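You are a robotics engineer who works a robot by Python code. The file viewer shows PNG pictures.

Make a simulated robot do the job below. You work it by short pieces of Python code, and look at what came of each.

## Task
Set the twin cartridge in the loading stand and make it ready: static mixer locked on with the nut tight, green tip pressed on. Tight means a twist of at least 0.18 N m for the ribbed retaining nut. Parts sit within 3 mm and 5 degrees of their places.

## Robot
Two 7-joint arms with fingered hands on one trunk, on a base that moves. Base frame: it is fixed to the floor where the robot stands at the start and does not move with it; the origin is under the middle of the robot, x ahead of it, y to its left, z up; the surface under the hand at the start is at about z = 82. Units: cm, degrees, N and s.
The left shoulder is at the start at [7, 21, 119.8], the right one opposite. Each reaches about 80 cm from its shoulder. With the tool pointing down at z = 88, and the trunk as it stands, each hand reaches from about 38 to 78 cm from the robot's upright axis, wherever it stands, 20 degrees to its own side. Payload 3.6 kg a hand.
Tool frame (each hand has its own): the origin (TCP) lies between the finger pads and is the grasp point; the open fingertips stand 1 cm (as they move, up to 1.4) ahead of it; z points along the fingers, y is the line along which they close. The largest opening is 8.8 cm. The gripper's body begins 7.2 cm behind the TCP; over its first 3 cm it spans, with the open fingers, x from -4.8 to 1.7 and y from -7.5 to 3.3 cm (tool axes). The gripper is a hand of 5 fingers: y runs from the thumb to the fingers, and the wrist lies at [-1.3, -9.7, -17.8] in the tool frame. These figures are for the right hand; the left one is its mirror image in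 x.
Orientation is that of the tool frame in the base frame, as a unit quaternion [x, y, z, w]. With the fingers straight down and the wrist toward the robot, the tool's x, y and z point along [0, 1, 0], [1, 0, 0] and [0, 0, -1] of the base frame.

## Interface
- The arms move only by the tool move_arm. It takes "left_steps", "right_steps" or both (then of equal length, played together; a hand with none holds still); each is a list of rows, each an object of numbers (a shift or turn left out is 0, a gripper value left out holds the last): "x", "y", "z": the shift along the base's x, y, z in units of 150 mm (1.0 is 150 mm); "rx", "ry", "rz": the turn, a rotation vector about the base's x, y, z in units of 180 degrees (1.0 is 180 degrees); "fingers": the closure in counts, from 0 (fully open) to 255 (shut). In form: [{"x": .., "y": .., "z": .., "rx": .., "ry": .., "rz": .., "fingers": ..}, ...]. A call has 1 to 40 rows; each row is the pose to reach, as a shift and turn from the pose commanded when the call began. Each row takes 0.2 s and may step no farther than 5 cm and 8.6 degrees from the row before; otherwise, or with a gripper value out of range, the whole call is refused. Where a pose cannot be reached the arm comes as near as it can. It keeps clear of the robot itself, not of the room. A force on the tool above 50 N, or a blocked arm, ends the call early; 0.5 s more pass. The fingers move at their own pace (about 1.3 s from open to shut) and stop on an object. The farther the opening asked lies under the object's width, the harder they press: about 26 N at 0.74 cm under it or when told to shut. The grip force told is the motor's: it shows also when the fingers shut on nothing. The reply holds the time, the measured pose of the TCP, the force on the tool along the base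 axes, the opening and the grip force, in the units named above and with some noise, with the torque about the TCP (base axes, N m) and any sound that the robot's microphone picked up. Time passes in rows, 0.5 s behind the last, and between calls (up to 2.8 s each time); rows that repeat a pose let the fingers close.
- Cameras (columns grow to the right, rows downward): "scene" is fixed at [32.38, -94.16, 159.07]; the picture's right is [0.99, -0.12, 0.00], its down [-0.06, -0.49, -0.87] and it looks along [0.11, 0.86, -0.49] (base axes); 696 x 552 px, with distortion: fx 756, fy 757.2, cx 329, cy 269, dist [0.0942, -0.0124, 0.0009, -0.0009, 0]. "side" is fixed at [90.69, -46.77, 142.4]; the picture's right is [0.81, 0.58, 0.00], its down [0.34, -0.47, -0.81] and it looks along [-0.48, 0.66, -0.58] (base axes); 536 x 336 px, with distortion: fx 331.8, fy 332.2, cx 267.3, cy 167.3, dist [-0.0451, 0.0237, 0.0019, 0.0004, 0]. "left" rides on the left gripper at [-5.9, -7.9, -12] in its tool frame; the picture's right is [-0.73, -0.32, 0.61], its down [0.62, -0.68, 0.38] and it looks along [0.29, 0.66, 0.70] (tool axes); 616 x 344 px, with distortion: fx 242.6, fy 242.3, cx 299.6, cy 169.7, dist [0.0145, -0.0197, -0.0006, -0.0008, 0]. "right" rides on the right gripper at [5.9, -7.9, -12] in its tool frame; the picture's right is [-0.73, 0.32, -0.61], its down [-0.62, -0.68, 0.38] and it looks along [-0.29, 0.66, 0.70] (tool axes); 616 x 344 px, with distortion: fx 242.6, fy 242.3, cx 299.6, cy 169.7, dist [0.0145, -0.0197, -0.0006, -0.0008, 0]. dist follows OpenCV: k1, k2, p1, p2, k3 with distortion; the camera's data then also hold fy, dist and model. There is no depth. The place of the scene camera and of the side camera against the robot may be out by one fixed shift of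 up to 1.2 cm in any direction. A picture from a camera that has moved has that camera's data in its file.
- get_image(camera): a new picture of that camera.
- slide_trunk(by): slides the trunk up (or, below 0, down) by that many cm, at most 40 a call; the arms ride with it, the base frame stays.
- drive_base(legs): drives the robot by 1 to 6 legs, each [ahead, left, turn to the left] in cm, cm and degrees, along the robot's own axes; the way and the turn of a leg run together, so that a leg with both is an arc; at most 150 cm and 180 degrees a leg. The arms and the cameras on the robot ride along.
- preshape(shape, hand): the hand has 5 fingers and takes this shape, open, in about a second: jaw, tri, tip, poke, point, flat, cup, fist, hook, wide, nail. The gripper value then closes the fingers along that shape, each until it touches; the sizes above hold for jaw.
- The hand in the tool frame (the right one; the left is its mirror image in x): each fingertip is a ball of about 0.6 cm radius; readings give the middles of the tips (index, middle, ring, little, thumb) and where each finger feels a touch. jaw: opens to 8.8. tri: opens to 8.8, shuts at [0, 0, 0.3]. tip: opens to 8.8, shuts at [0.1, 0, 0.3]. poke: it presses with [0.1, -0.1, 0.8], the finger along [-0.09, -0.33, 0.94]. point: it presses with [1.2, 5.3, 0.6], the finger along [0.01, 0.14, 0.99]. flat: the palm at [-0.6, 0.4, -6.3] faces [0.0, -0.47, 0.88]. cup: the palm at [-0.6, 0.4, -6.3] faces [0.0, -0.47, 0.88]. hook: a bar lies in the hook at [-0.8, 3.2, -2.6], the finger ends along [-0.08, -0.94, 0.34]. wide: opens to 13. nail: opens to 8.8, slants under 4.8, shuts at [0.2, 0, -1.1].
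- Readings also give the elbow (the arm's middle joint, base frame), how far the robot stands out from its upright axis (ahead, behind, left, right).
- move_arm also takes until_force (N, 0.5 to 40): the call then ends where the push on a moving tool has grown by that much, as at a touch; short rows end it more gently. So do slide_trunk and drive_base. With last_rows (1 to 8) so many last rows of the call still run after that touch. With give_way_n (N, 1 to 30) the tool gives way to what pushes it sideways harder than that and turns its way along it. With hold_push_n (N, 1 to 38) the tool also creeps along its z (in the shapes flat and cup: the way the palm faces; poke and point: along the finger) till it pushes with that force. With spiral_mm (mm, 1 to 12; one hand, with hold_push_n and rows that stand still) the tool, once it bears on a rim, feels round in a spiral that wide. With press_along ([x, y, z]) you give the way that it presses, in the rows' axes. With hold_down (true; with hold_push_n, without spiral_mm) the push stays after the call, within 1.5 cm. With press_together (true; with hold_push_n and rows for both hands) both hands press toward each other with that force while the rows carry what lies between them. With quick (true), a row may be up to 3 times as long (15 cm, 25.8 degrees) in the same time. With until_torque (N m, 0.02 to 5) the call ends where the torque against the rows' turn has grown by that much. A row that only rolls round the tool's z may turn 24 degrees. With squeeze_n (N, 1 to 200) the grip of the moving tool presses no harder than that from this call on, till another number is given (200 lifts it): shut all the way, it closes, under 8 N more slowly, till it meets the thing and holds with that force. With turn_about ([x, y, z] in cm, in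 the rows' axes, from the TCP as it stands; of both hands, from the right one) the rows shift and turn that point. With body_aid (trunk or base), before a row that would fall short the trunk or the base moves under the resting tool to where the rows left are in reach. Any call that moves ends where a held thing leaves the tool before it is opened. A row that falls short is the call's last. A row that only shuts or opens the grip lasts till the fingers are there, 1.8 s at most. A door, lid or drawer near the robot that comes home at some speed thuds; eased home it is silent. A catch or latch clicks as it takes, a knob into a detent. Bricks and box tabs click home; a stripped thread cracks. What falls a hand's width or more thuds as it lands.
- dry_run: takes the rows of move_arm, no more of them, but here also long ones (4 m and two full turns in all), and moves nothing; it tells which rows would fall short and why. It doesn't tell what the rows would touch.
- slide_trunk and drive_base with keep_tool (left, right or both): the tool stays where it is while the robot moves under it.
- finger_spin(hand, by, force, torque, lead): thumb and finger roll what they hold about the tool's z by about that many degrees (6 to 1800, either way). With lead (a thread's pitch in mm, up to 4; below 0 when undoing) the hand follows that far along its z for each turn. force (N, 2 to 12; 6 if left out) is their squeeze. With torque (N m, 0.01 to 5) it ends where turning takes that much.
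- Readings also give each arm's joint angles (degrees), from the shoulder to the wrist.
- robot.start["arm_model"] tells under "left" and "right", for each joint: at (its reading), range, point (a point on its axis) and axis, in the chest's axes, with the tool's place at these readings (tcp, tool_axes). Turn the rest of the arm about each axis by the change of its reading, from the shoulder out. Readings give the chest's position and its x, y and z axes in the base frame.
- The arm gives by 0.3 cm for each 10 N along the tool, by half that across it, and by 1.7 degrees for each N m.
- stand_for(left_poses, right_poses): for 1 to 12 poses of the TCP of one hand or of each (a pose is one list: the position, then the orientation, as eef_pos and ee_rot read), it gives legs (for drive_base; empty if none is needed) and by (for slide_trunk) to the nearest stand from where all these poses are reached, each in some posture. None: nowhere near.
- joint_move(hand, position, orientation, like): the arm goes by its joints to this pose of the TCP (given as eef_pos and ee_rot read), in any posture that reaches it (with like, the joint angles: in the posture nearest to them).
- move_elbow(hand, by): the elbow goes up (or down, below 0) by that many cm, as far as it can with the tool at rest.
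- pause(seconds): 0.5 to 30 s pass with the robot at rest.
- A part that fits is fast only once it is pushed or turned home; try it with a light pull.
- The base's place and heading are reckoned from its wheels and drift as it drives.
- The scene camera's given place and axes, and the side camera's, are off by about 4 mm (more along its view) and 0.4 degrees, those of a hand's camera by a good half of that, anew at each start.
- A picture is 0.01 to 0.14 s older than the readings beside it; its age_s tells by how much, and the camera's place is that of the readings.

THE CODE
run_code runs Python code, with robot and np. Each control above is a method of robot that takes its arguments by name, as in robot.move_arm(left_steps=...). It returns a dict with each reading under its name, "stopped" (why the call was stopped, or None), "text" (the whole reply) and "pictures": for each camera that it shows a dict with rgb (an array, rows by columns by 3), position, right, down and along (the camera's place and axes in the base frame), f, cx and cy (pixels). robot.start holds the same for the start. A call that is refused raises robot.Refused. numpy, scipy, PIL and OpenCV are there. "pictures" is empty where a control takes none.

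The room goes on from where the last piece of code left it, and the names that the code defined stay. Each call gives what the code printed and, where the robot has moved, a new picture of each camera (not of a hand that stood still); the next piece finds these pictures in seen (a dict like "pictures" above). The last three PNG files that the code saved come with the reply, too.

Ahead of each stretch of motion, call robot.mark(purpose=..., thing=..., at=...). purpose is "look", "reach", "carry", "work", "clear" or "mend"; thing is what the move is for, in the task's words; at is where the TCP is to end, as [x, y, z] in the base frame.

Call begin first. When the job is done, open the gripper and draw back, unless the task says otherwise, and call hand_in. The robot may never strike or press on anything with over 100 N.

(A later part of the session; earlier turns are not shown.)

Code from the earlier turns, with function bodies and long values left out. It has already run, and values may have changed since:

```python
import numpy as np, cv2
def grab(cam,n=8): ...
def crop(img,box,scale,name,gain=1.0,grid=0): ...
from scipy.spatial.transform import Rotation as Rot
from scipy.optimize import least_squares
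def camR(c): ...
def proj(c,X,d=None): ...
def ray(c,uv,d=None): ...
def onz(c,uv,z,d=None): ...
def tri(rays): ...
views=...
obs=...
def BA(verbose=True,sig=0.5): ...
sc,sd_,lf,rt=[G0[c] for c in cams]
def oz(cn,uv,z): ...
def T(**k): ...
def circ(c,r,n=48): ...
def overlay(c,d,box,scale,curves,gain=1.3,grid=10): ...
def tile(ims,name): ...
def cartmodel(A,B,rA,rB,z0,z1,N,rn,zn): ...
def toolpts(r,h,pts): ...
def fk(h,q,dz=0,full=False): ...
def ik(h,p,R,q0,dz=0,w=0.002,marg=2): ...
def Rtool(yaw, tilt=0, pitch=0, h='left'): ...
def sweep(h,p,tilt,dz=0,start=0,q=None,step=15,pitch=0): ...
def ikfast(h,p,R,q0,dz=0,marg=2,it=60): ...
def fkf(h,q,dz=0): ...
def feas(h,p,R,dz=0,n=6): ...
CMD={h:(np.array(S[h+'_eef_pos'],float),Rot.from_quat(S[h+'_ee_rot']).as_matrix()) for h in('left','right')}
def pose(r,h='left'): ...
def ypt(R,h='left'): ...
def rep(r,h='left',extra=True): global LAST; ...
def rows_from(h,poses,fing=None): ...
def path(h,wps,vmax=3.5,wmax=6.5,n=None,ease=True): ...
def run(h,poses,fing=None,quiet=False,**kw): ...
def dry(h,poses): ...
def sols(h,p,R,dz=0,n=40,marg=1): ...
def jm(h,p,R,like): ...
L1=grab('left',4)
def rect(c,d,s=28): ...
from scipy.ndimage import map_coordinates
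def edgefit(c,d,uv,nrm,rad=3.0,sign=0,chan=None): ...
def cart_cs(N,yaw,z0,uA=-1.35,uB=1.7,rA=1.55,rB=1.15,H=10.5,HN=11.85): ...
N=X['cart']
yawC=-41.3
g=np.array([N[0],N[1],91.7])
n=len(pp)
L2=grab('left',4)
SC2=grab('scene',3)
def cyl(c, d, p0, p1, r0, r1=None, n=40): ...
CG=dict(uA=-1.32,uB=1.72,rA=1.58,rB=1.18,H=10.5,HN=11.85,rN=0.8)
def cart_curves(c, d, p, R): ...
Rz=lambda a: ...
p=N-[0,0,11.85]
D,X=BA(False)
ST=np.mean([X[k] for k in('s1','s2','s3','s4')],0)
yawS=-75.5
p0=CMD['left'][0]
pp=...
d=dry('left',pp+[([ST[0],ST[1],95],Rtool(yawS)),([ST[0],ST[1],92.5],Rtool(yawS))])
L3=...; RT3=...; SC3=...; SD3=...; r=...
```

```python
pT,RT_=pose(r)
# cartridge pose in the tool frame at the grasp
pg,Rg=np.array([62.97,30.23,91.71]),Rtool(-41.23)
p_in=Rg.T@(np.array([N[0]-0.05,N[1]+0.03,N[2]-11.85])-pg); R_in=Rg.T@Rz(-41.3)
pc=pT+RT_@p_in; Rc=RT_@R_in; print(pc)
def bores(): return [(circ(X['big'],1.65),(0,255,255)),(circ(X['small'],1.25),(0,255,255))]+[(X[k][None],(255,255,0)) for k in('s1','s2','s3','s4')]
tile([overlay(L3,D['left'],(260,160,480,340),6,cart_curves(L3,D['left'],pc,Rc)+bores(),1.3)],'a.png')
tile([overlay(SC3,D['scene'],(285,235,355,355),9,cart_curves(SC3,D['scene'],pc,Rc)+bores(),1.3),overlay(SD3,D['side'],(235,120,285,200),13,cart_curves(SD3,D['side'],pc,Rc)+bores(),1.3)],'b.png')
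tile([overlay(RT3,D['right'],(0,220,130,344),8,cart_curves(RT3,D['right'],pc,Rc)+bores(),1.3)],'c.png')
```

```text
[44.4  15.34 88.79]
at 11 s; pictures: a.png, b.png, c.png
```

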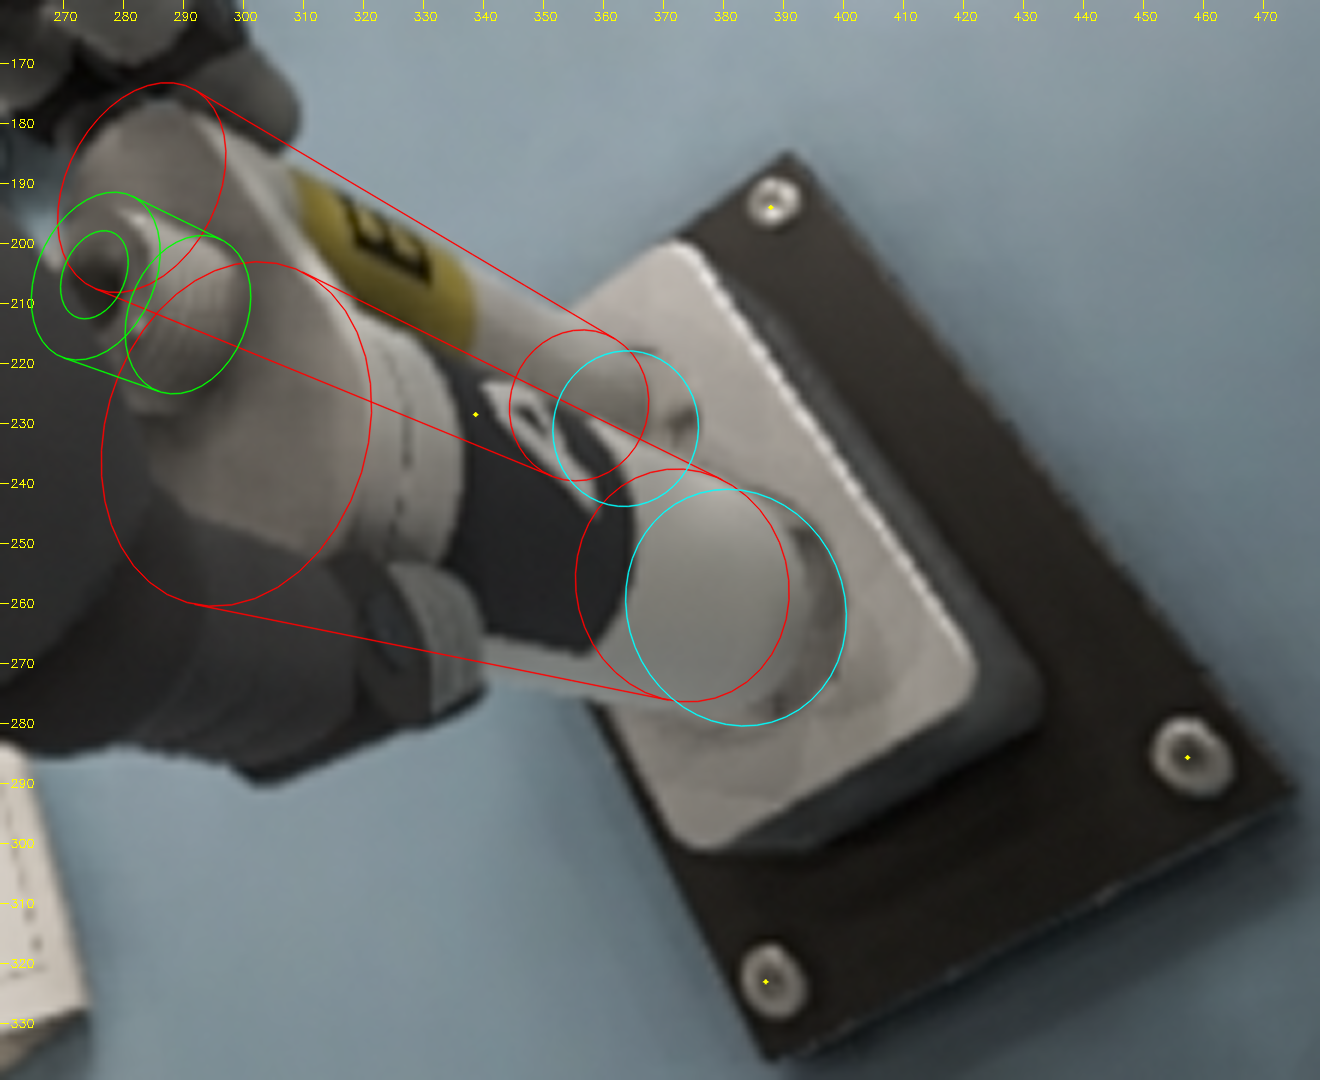

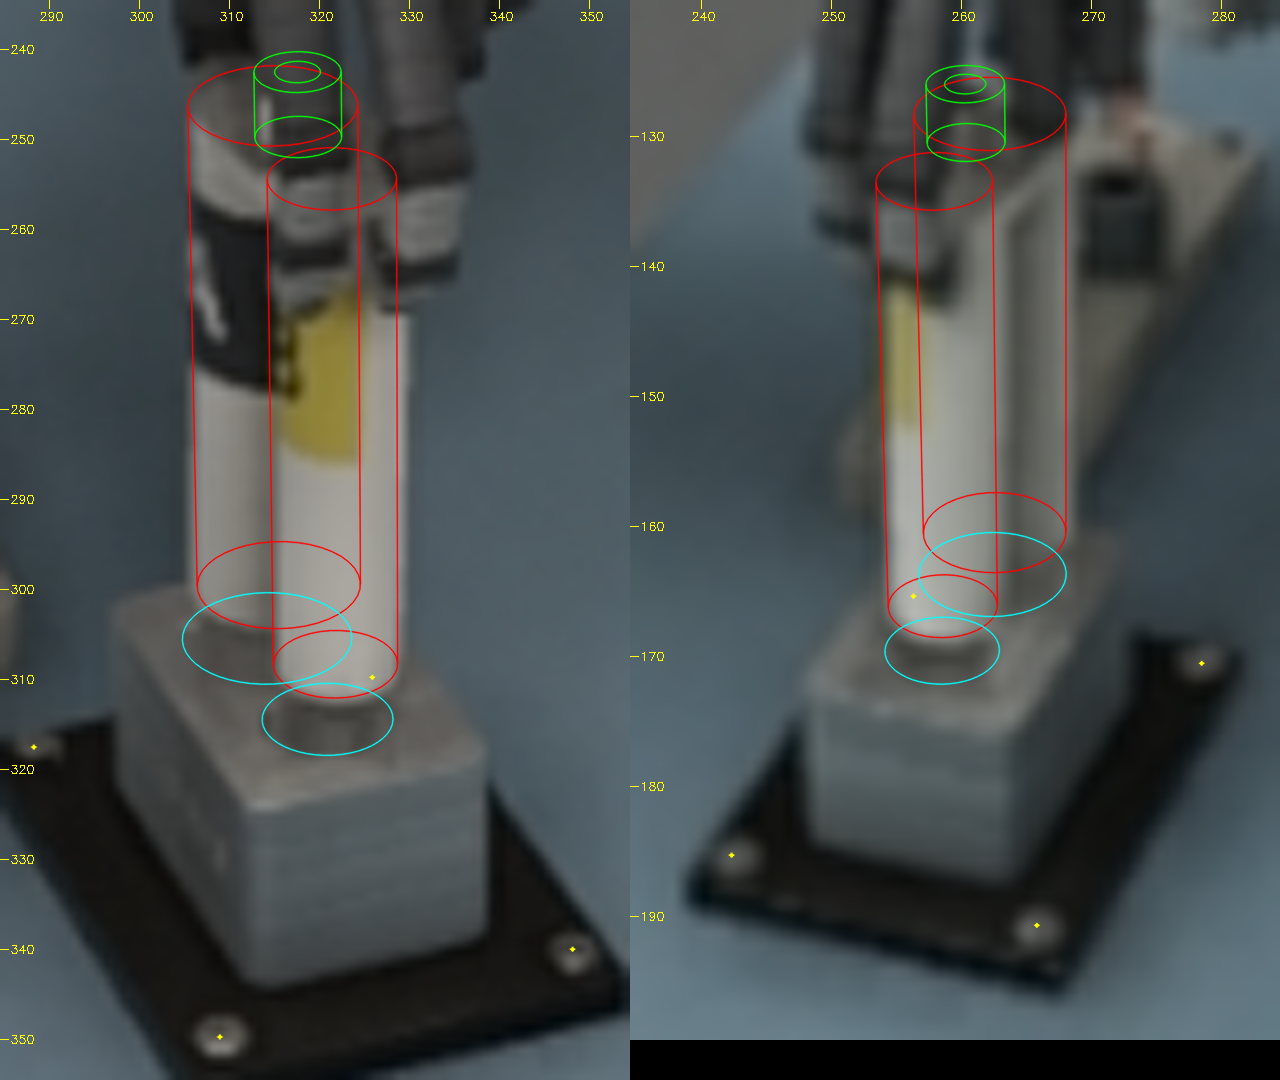

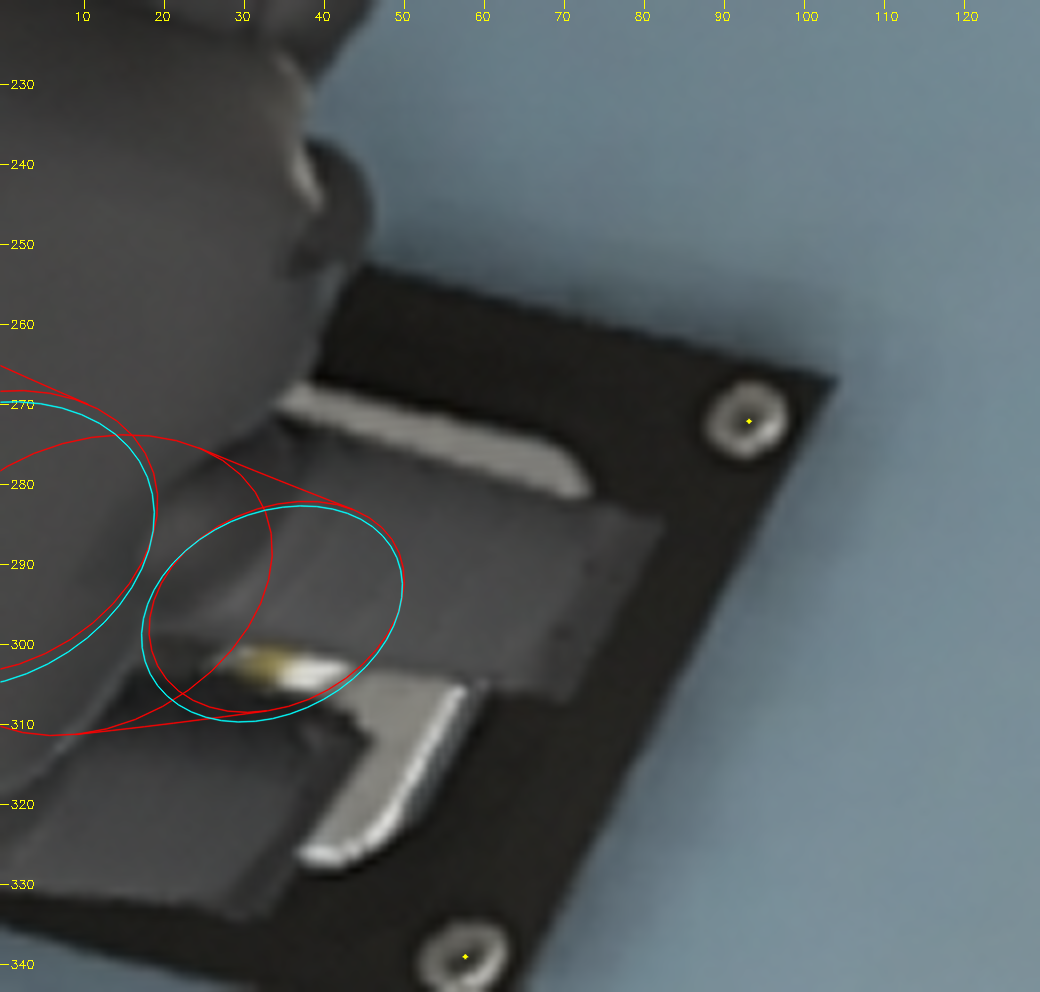

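```python
def lin(c):
    if 'lin' not in c: c['lin']=(np.clip(c['f32'],0,255)/255)**2.2
    return c['lin']
def find_edges(c,uv,nrm,rad=2.5):
    img=lin(c); ts=np.arange(-rad-1,rad+1.01,0.25); out=[]
    ys=uv[:,1:2]+ts*nrm[:,1:2]; xs=uv[:,0:1]+ts*nrm[:,0:1]
    V=np.stack([map_coordinates(img[...,k],[ys,xs],order=3,mode='nearest') for k in range(3)],-1)
    Gd=np.linalg.norm(np.gradient(V,axis=1),axis=-1)
    for g,v in zip(Gd,V):
        i=4+np.argmax(g[4:-4]*np.exp(-0.5*(ts[4:-4]/(rad*0.9))**2)); lo,hi=max(0,i-5),min(len(ts),i+6); w=np.clip(g[lo:hi]-0.5*g[i],0,None)
        out.append(((w*ts[lo:hi]).sum()/max(w.sum(),1e-9),g[i]*4/(np.linalg.norm(v[i])+0.02)))
    return np.array(out)
def fit_edges(fun,p0,prior,iters=4,rad=2.5,minc=0.1,sig=0.5):
    # fun(p)-> list of (cam,d,points3D) of visible outline pieces
    p=np.array(p0,float); p0=p.copy()
    for it in range(iters):
        tg=[]
        for c,d,Pts in fun(p):
            uv=proj(c,Pts,d); t=np.gradient(uv,axis=0); n=np.stack([t[:,1],-t[:,0]],1); n/=np.linalg.norm(n,axis=1)[:,None]
            e=find_edges(c,uv,n,rad if it<iters-1 else min(rad,1.5)); tg.append((uv+n*e[:,:1],n,(e[:,1]>minc)*1.0))
        def res(q): return np.r_[np.concatenate([((proj(c,Pts,d)-t)*n).sum(1)*w/sig for (c,d,Pts),(t,n,w) in zip(fun(q),tg)]),(q-p0)/prior]
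        s=least_squares(res,p,loss='soft_l1',f_scale=1.0); p=s.x
    sd=np.sqrt(np.diag(np.linalg.inv(s.jac.T@s.jac)))
    per=[np.round(np.median(((proj(c,Pts,d)-t)*n).sum(1)[w>0]),2) if w.sum() else None for (c,d,Pts),(t,n,w) in zip(fun(p),tg)]
    return p,sd,per
def frame(c,d,p0,a):
    o=ray(c,(c['cx'],c['cy']),d)[0]; w=o-p0; w-=a*(w@a); L=np.linalg.norm(w); w/=L; return w,np.cross(a,w),L
def sil(c,d,p0,a,r,side,h0,h1,n=10,r1=None):
    # side +1: right of the upright axis as seen from the camera
    w,v,L=frame(c,d,p0,a); ph=np.arccos(min(1,r/L)); e=np.cos(ph)*w+side*np.sin(ph)*v
    rr=np.linspace(r,r if r1 is None else r1,n)[:,None]
    return (c,d,p0+rr*e+np.linspace(h0,h1,n)[:,None]*a)
def arc(c,d,p0,a,r,a0,a1,n=10):
    w,v,L=frame(c,d,p0,a); t=np.radians(np.linspace(a0,a1,n))[:,None]
    return (c,d,p0+r*(np.cos(t)*w+np.sin(t)*v))
def PR(p): return p[:3],Rot.from_rotvec(np.radians([p[3],p[4],0])).as_matrix()@Rz(p[5])
def show(fun,p,c,box,scale,gain=1.2,extra=[]):
    d=[dd for cc,dd,_ in fun(p) if cc is c][0]
    return overlay(c,d,box,scale,[P_ for cc,_,P_ in fun(p) if cc is c]+extra,gain)
# shape from the views on the table
def f0(p):
    o=p[:3];u=Rz(p[3])[:,0];a=np.array([0,0,1.]);sep,rA,rB,H=p[4:8]; A=o-1.32*u;B=A+sep*u; out=[]
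    c,d=sc,D['scene']; out+=[sil(c,d,A,a,rA,-1,.5,5),sil(c,d,B,a,rB,1,.5,5),arc(c,d,A,a,rA,-70,40),arc(c,d,B,a,rB,-50,70),arc(c,d,A+H*a,a,rA,-170,-100),arc(c,d,B+H*a,a,rB,100,160)]
    c,d=rt,D['right']; out+=[sil(c,d,A,a,rA,-1,.5,5),sil(c,d,B,a,rB,1,.5,5),arc(c,d,A,a,rA,-70,70),arc(c,d,B,a,rB,-70,70),arc(c,d,A+H*a,a,rA,-170,-100),arc(c,d,B+H*a,a,rB,100,170)]
    c,d=L1,D['left']; out+=[sil(c,d,A,a,rA,-1,.5,9),sil(c,d,B,a,rB,1,.5,5),arc(c,d,A,a,rA,-80,80),arc(c,d,B,a,rB,10,80),arc(c,d,B+H*a,a,rB,100,230),sil(c,d,A,a,rA,1,.5,3)]
    return out
ps,sd,per=fit_edges(f0,[N[0],N[1],N[2]-11.85,-41.3,3.04,1.58,1.18,10.5],np.array([1,1,1,5,.3,.2,.2,.5])); print(ps,sd,per)
sep,rA,rB,H=ps[4:8]
def f3(p):
    o,R=PR(p);u=R[:,0];a=R[:,2]; A=o-1.32*u;B=A+sep*u; out=[]
    c,d=SC3,D['scene']; out+=[sil(c,d,A,a,rA,-1,.7,5),sil(c,d,B,a,rB,1,2,7),arc(c,d,A,a,rA,-70,-10),arc(c,d,B,a,rB,-60,60),sil(c,d,A,a,rA,-1,9.3,10.2,4)]
    c,d=SD3,D['side']; out+=[sil(c,d,B,a,rB,-1,1,5),sil(c,d,A,a,rA,1,1,5),arc(c,d,B,a,rB,-60,60)]
    c,d=L3,D['left']; out+=[sil(c,d,A,a,rA,-1,3.5,6),sil(c,d,B,a,rB,1,3,8.5),arc(c,d,A,a,rA,-50,50),arc(c,d,B,a,rB,10,60),arc(c,d,B+H*a,a,rB,110,200)]
    return out
p3,sd,per=fit_edges(f3,[*pc,0,0,-75.5],np.array([.5,.5,.1,3,3,5])); print(p3,sd,per)
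tile([show(f3,p3,L3,(260,160,420,300),6),show(f3,p3,SC3,(295,240,340,325),10)],'a.png')
tile([crop(L3['f32'],(378,183,398,203),16,None,1,5),crop(L3['f32'],(448,275,468,295),16,None,1,5),crop(L3['f32'],(378,313,398,333),16,None,1,5),crop(L3['f32'],(535,320,565,344),14,None,1,5)],'b.png')
```

```text
[ 63.    30.24  82.56 -40.41   3.14   1.58   1.13  10.34] [0.02 0.01 0.03 0.37 0.02 0.01 0.02 0.04] [np.float64(0.21), np.float64(0.13), np.float64(-0.04), np.float64(-0.05), np.float64(0.09), np.float64(0.13), np.float64(-0.16), np.float64(-0.1), np.float64(0.1), np.float64(0.16), np.float64(-0.12), np.float64(-0.23), np.float64(-0.13), np.float64(0.09), np.float64(-0.06), np.float64(-0.13), np.float64(0.16), np.float64(-0.09)]
[ 44.33  15.62  88.65   1.83   1.3  -73.76] [0.02 0.02 0.02 0.28 0.2  0.42] [np.float64(0.28), np.float64(0.56), np.float64(0.14), np.float64(-0.26), np.float64(-0.03), np.float64(-0.16), np.float64(0.29), np.float64(-0.15), np.float64(-0.42), np.float64(0.3), np.float64(0.28), np.float64(-0.01), np.float64(-0.06)]
at 11 s; pictures: a.png, b.png
```

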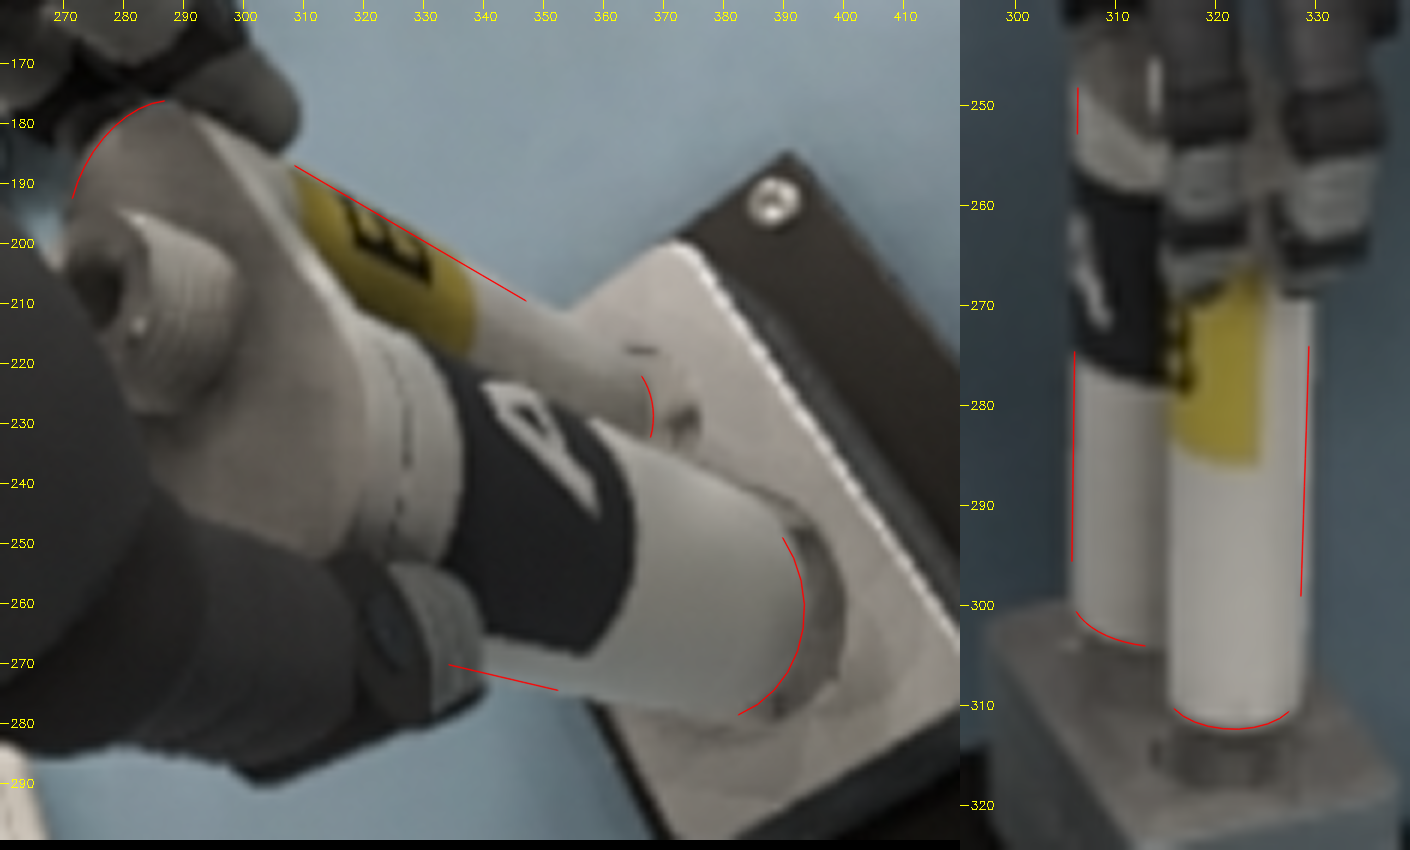

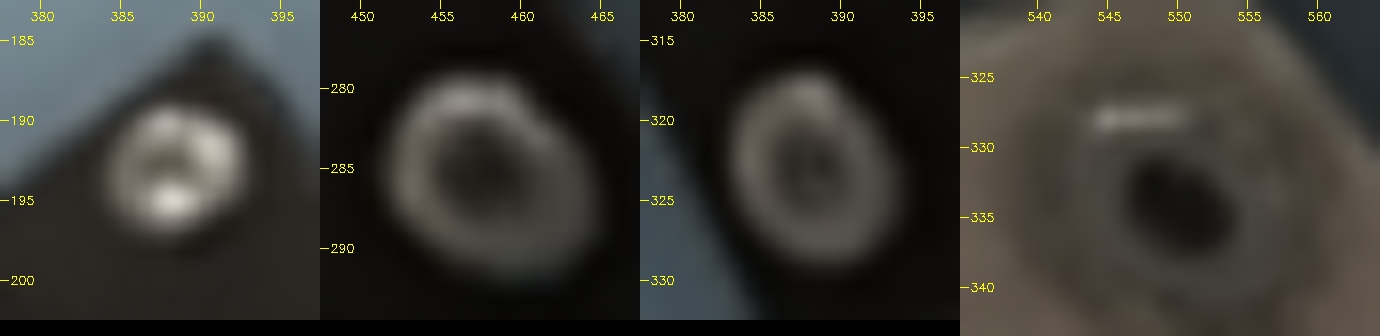

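```python
print(proj(L3,[X['t1'],X['t2']],D['left']))
views['left3']=('left',L3); obs['left3']=dict(s1=(388.2,192.8),s3=(457.7,285.3),s4=(388.2,322.8))
k=['t1','t2'][int(np.argmin(np.linalg.norm(proj(L3,[X['t1'],X['t2']],D['left'])-[550,334.3],axis=1)))]; obs['left3'][k]=(550,334.3)
D,X=BA()
ps,sd,per=fit_edges(f0,ps,np.array([1,1,1,5,.3,.2,.2,.5])); print(ps); sep,rA,rB,H=ps[4:8]
p3,sd,per=fit_edges(f3,p3,np.array([.5,.5,.1,3,3,5])); print(p3,sd)
def fb(p):
    A=p[:3];u=Rz(p[3])[:,0];B=A+p[4]*u;a=np.array([0,0,1.]); out=[]
    c,d=lf,D['left']; out+=[arc(c,d,A,a,p[5],-130,130,30),arc(c,d,B,a,p[6],-180,170,30)]
    c,d=rt,D['right']; out+=[arc(c,d,B,a,p[6],-80,80,20)]
    c,d=L3,D['left']; out+=[arc(c,d,A,a,p[5],-40,70,14)]
    return out
pb,sd,per=fit_edges(fb,[*X['big'],-75,3.1,1.65,1.25],np.array([.3,.3,.1,3,.2,.2,.2])); print(pb,sd,per)
o,R=PR(p3); print('A bottom',o-1.32*R[:,0],'B bottom',o+(sep-1.32)*R[:,0]); print('bores',pb[:3],pb[:3]+pb[4]*Rz(pb[3])[:,0])
tile([show(fb,pb,lf,(540,45,616,125),7),show(fb,pb,rt,(0,255,70,325),7),show(fb,pb,L3,(360,215,420,295),7)],'a.png')
```

```text
[[548.42 333.11]
 [502.09 355.64]]
scene [ 0.27  0.3  -0.34  0.25 -0.   -0.04]
side [ 0.17  0.19 -0.55 -0.04 -0.28 -0.19]
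left [ 0.17  0.02  0.03 -0.03  0.07  0.04]
right [ 0.19  0.14 -0.17  0.   -0.09  0.16]
shift [ 0.27 -0.29 -0.03]
bi [62.22 19.24 83.35] [0.1  0.08 0.19] {'scene0': [0.2, -0.4], 'left0': [0.5, 0.2], 'right0': [0.2, -0.3], 'left1': [-0.8, 0.2], 'left2': [0.8, -0.0]}
big [43.85 16.85 87.4 ] [0.09 0.08 0.19] {'scene0': [-0.7, 0.2], 'left0': [-0.3, -0.3]}
cart [63.06 30.22 94.21] [0.11 0.07 0.18] {'scene0': [0.0, 0.3], 'left0': [-0.1, -0.4], 'right0': [-0.1, 0.0], 'side0': [0.3, 0.0], 'left1': [0.1, 0.1]}
nut [34.97 34.67 86.35] [0.07 0.07 0.22] {'scene0': [-0.3, 0.0], 'left0': [-0.1, -0.1], 'side0': [-0.0, 0.1]}
s1 [42.11  9.36 83.44] [0.07 0.08 0.18] {'scene0': [-0.2, -0.0], 'right0': [0.2, 0.1], 'side0': [-0.4, -0.2], 'left3': [-0.1, 0.3]}
s2 [49.1  11.23 83.48] [0.06 0.08 0.17] {'scene0': [0.0, -0.1], 'right0': [0.3, -0.1], 'side0': [0.0, 0.0], 'left1': [0.3, 0.1], 'left2': [-0.0, 0.1]}
s3 [39.42 19.64 83.37] [0.07 0.06 0.2 ] {'scene0': [-0.1, 0.2], 'left0': [-0.0, -0.3], 'left3': [0.1, 0.1]}
s4 [46.45 21.49 83.27] [0.1  0.06 0.22] {'left0': [0.3, 0.2], 'side0': [0.1, 0.1], 'left3': [-0.2, 0.1]}
small [44.69 13.82 87.4 ] [0.07 0.07 0.18] {'scene0': [0.7, 0.3], 'left0': [-0.2, -0.2], 'right0': [-0.3, 0.4]}
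t1 [35.1  23.83 84.11] [0.06 0.04 0.2 ] {'scene0': [-0.1, -0.1], 'left0': [-0.4, 0.2], 'side0': [0.2, -0.4], 'left3': [0.0, -0.3]}
t2 [38.42 24.65 84.15] [0.07 0.07 0.2 ] {'scene0': [-0.0, -0.1], 'left0': [0.0, 0.0], 'side0': [-0.0, 0.3]}
t3 [30.81 40.55 84.09] [0.07 0.09 0.26] {'scene0': [0.2, -0.0], 'left0': [0.0, 0.1]}
t4 [34.06 41.33 84.23] [0.07 0.09 0.24] {'scene0': [0.2, -0.1], 'left0': [0.1, 0.1], 'side0': [-0.0, 0.2]}
[ 63.03  30.29  82.48 -40.4    3.15   1.58   1.13  10.36]
[ 44.35  15.61  88.62   1.35   1.26 -73.77] [0.02 0.02 0.02 0.25 0.19 0.38]
[ 43.89  16.8   87.27 -75.24   3.11   1.7    1.26] [0.02 0.02 0.03 0.38 0.02 0.01 0.01] [np.float64(0.28), np.float64(0.14), np.float64(-0.08), np.float64(-0.51)]
A bottom [43.98 16.88 88.65] B bottom [44.86 13.85 88.56]
bores [43.89 16.8  87.27] [44.68 13.79 87.27]
at 11 s; pictures: a.png
```

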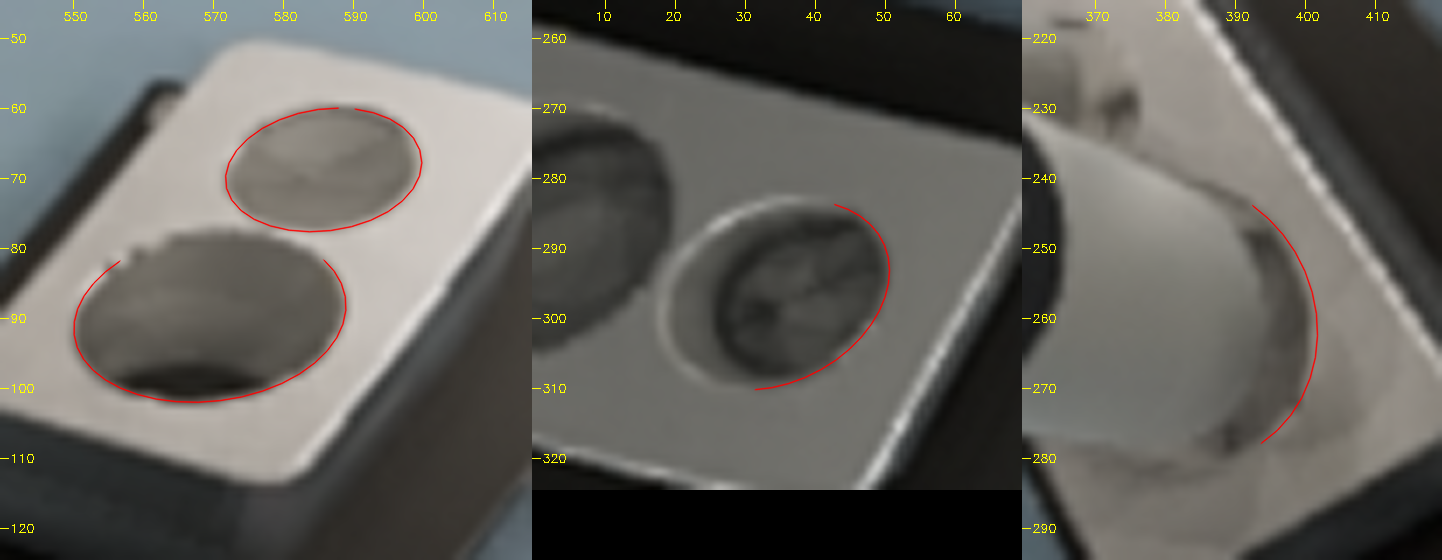

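```python
def correct(h,pObj,RObj,pWant,RWant):
    # commanded pose that brings the held thing from its seen pose to the wanted one
    pc,Rc=CMD[h]; dR=RWant@RObj.T
    return np.array(pWant)+dR@(pc-pObj),dR@Rc
uS=Rz(-75.3)[:,0]; AX=(pb[:3]+1.305*uS); print(AX)
o,R=PR(p3)
p1,R1=correct('left',o,R,[AX[0],AX[1],87.9],Rz(-75.3)); print(p1,ypt(R1))
pp=path('left',[(p1,R1)],n=2)+[(p1-[0,0,k],R1) for k in np.arange(0.4,5.3,0.4)]
r=run('left',pp,until_force=6)
```

```text
[44.22 15.53 87.27]
[43.94 15.58 97.28] [-77.04  -0.88   1.62]
t 15.0 stop: stopped in row 15 (left hand): the force on the tool changed by as much as was asked; the commanded pose now lies on the row's line, as far along as the tool got | pos [44.04 15.59 92.96] ypt [-76.91  -0.84   1.71] F [-0.4, -0.5, -0.8] T [0.03, 0.01, 0.04] w 4.88 gf 12.0
   tips [[-0.8, 2.74, 0.38], [0.84, 3.19, 0.21], [2.08, -0.4, -5.48], [3.13, -0.5, -5.87], [0.01, -3.3, 0.15]] q [66.6, 62.6, -79.1, 115.9, 94.3, -50.7, -31.6] chest z 119.59
    left_touch [[-0.42, 2.36, 0.31], [0.8, 2.8, 0.28], None, None, [0.08, -2.97, 0.14]]
    left joints allow a turn about the tool's z of [140.0, -80.0]
    stopped in row 15 (left hand) the force on the tool changed by as much as was asked; the commanded pose now lies on the row's line, as far along as the tool got
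at 15 s; pictures: scene, left, side
```

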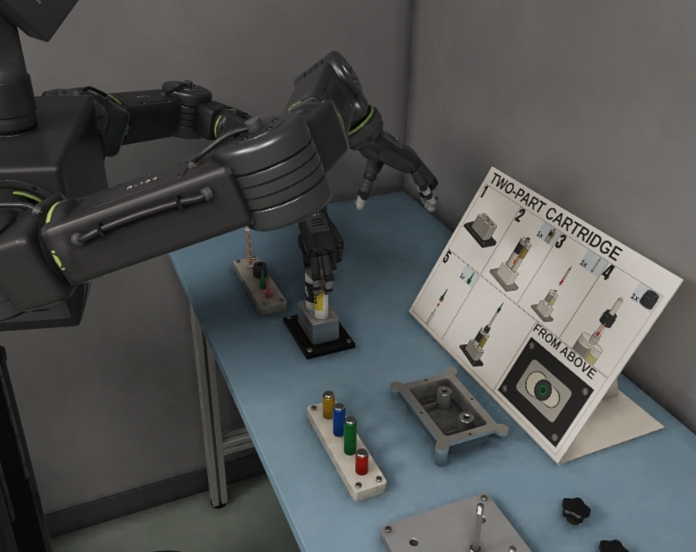

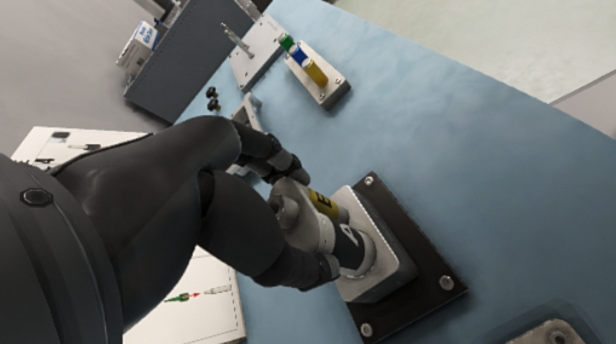

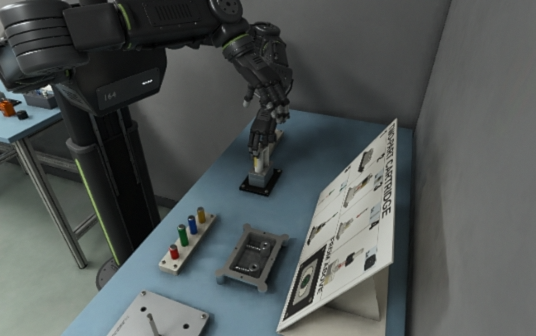

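```python
L4=grab('left',3)
MT=T(scene=(246.7,228.5),left=(467.8,266.2)); MB=T(scene=(250,265.5),left=(477.5,275.5)); GT=T(scene=(261.9,267.8),left=(529.8,211.5),side=(264.8,135.5)); GB=T(scene=(262,286),left=(528.5,220),side=(264.8,145.3))
print(MT,MB,GT,GB,X['nut'])
p0,R0c=CMD['left']
preM=np.array([MT[0],MT[1],96.0])
ppL=path('left',[(p0+[0,0,3.0],R0c),(p0+[-0.7,1.5,6.0],Rtool(-73)),([37,31,99],Rtool(-53)),(preM,Rtool(-45))],vmax=3)
ppR=path('right',[([47,-14,112],Rtool(12,0,0,'right')),([37,-34,110],Rtool(25,0,0,'right'))],n=len(ppL))
print(len(ppL),len(ppR))
ext=[(preM-[0,0,3],Rtool(-45)),(preM-[0,0,6],Rtool(-45))]
d=robot.dry_run(left_steps=rows_from('left',ppL+ext),right_steps=rows_from('right',ppR+[ppR[-1]]*2)); print(d['text'])
pc4=np.array([AX[0],AX[1],83.4])
CG.update(uA=-1.32,uB=1.8,rA=1.59,rB=1.14,H=10.36,HN=11.73)
tile([overlay(L4,D['left'],(260,160,480,344),6,cart_curves(L4,D['left'],pc4,Rz(-75.3))+bores(),1.3)],'a.png')
```

```text
[33.13 38.15 92.5 ] [33.12 38.22 84.15] [35.36 29.89 88.04] [35.28 29.86 84.17] [34.97 34.67 86.35]
13 13
every row is in reach
left fingertips at the last pose, as now bent (base frame): [[34.4, 35.7, 89.7], [35.8, 36.4, 89.7], [34.2, 39.9, 95.5], [34.9, 40.7, 95.9], [30.6, 40.5, 89.8]]
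right fingertips at the last pose, as now bent (base frame): [[41.2, -31.7, 109.9], [41.9, -32.9, 109.8], [42.5, -34.2, 110.1], [42.9, -35.4, 111.7], [32.5, -36.3, 110.0]]
at 15 s; pictures: scene, side, a.png
```

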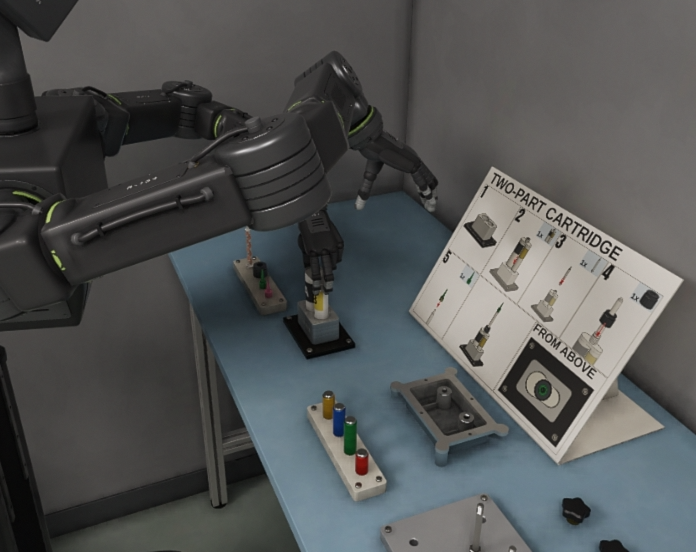

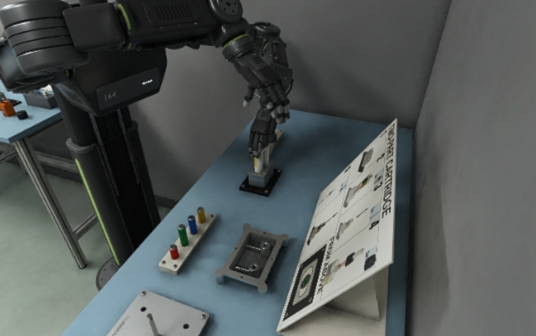

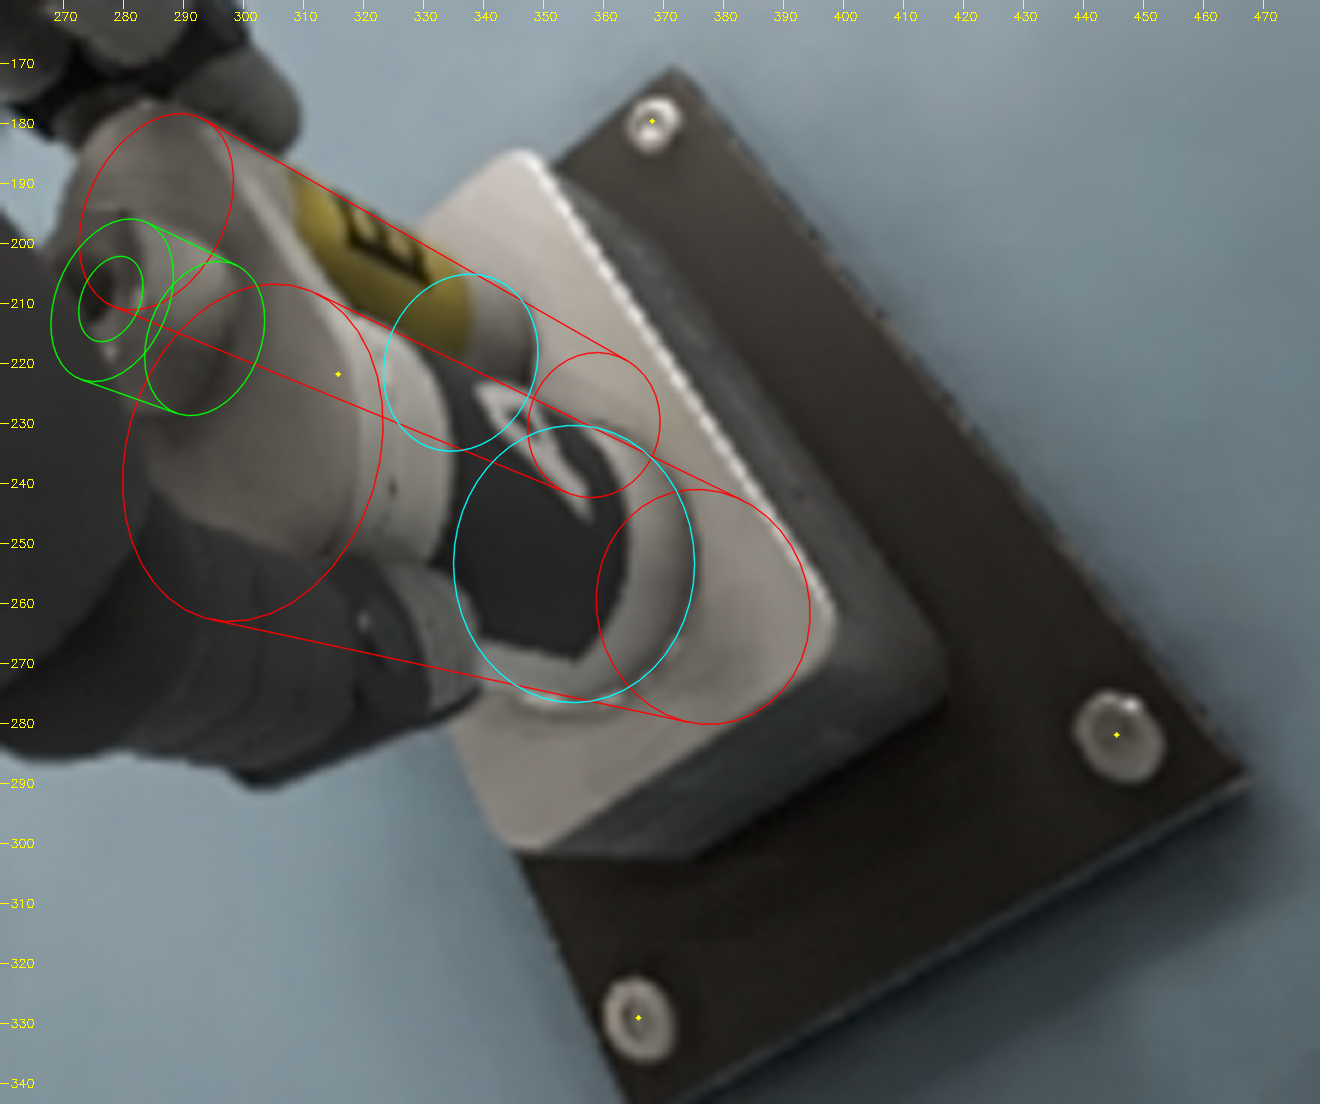

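```python
robot.mark(purpose='clear',thing='twin cartridge',at=[float(p0[0]),float(p0[1]),float(p0[2]+3)])
r=run('left',[CMD['left']],fing=[35],quiet=True)
robot.mark(purpose='reach',thing='static mixer',at=[float(MT[0]),float(MT[1]),90.0])
n=len(ppL); fl=[35]*5+list(np.linspace(50,150,n-5))
r=robot.move_arm(left_steps=rows_from('left',ppL,fl),right_steps=rows_from('right',ppR))
CMD['left']=ppL[-1]; CMD['right']=ppR[-1]; rep(r); rep(r,'right',False)
L5=grab('left',4); SC5=grab('scene',4); SD5=grab('side',4)
```

```text
t 16.6 stop: None | pos [44.03 15.59 92.97] ypt [-77.03  -0.84   1.71] F [0.1, 0.2, -0.1] T [0.01, 0.01, 0.0] w 7.63 gf 0.1
t 20.5 stop: None | pos [32.95 37.99 96.09] ypt [-45.08  -0.06   0.15] F [0.2, 0.2, -0.8] T [-0.01, -0.04, 0.0] w 3.61 gf 0.0
   tips [[-0.59, 2.39, 0.28], [0.69, 2.43, 0.29], [2.1, -0.58, -4.57], [3.03, -0.59, -5.18], [0.04, -2.5, 0.22]] q [67.2, 110.7, -85.0, 126.0, 112.9, -41.5, -44.0] chest z 119.56
    left joints allow a turn about the tool's z of [60.0, -20.0]
    right joints allow a turn about the tool's z of [30.0, 0.0]
t 20.5 stop: None | pos [ 36.96 -34.3  110.16] ypt [25.01 -0.19  0.12] F [-0.6, 0.2, 0.1] T [0.03, 0.0, 0.0] w 8.76 gf 0.1
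at 20 s; pictures: scene, right, left, side
```

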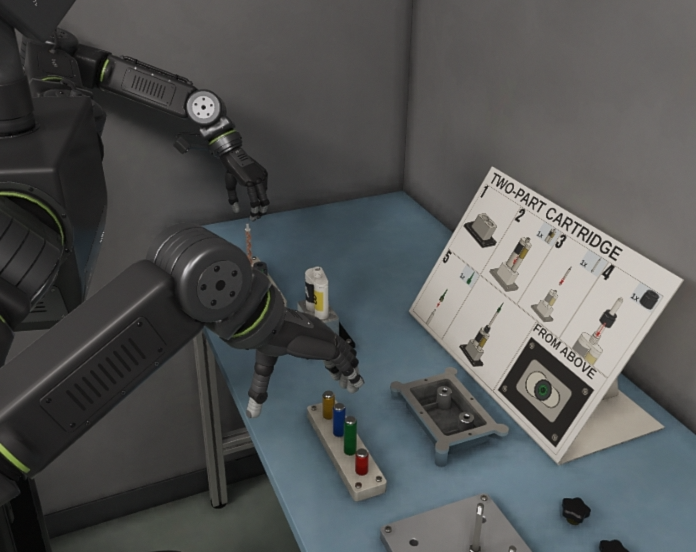

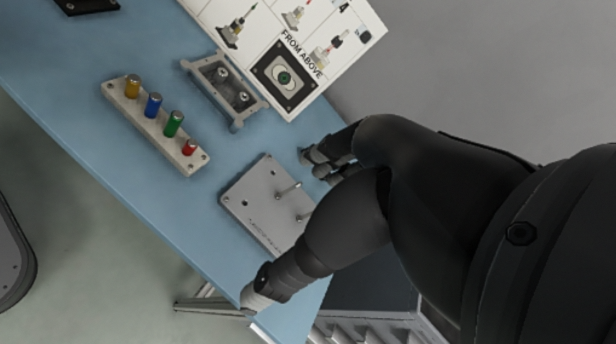

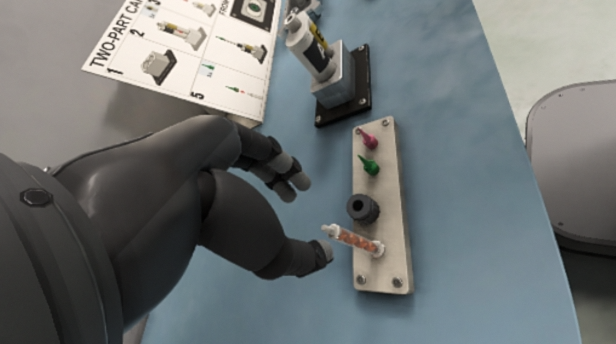

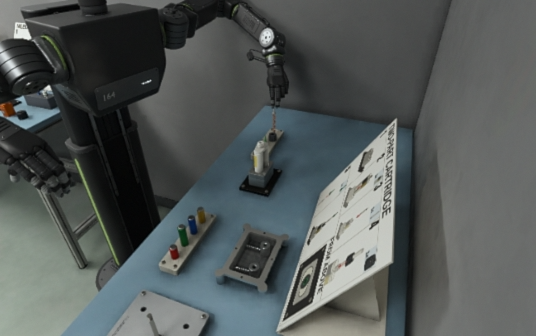

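```python
tile([crop(L5['f32'],(310,185,420,300),11,None,1.0,10)],'a.png')
tile([crop(L5['f32'],(345,110,405,185),11,None,1.2,5),crop(L5['f32'],(275,0,375,130),7,None,1.2,10)],'b.png')
tile([crop(SC5['f32'],(230,200,280,280),12,None,1.2,5),crop(SC5['f32'],(295,255,345,325),12,None,1.2,5)],'c.png')
```

```text
at 20 s; pictures: a.png, b.png, c.png
```

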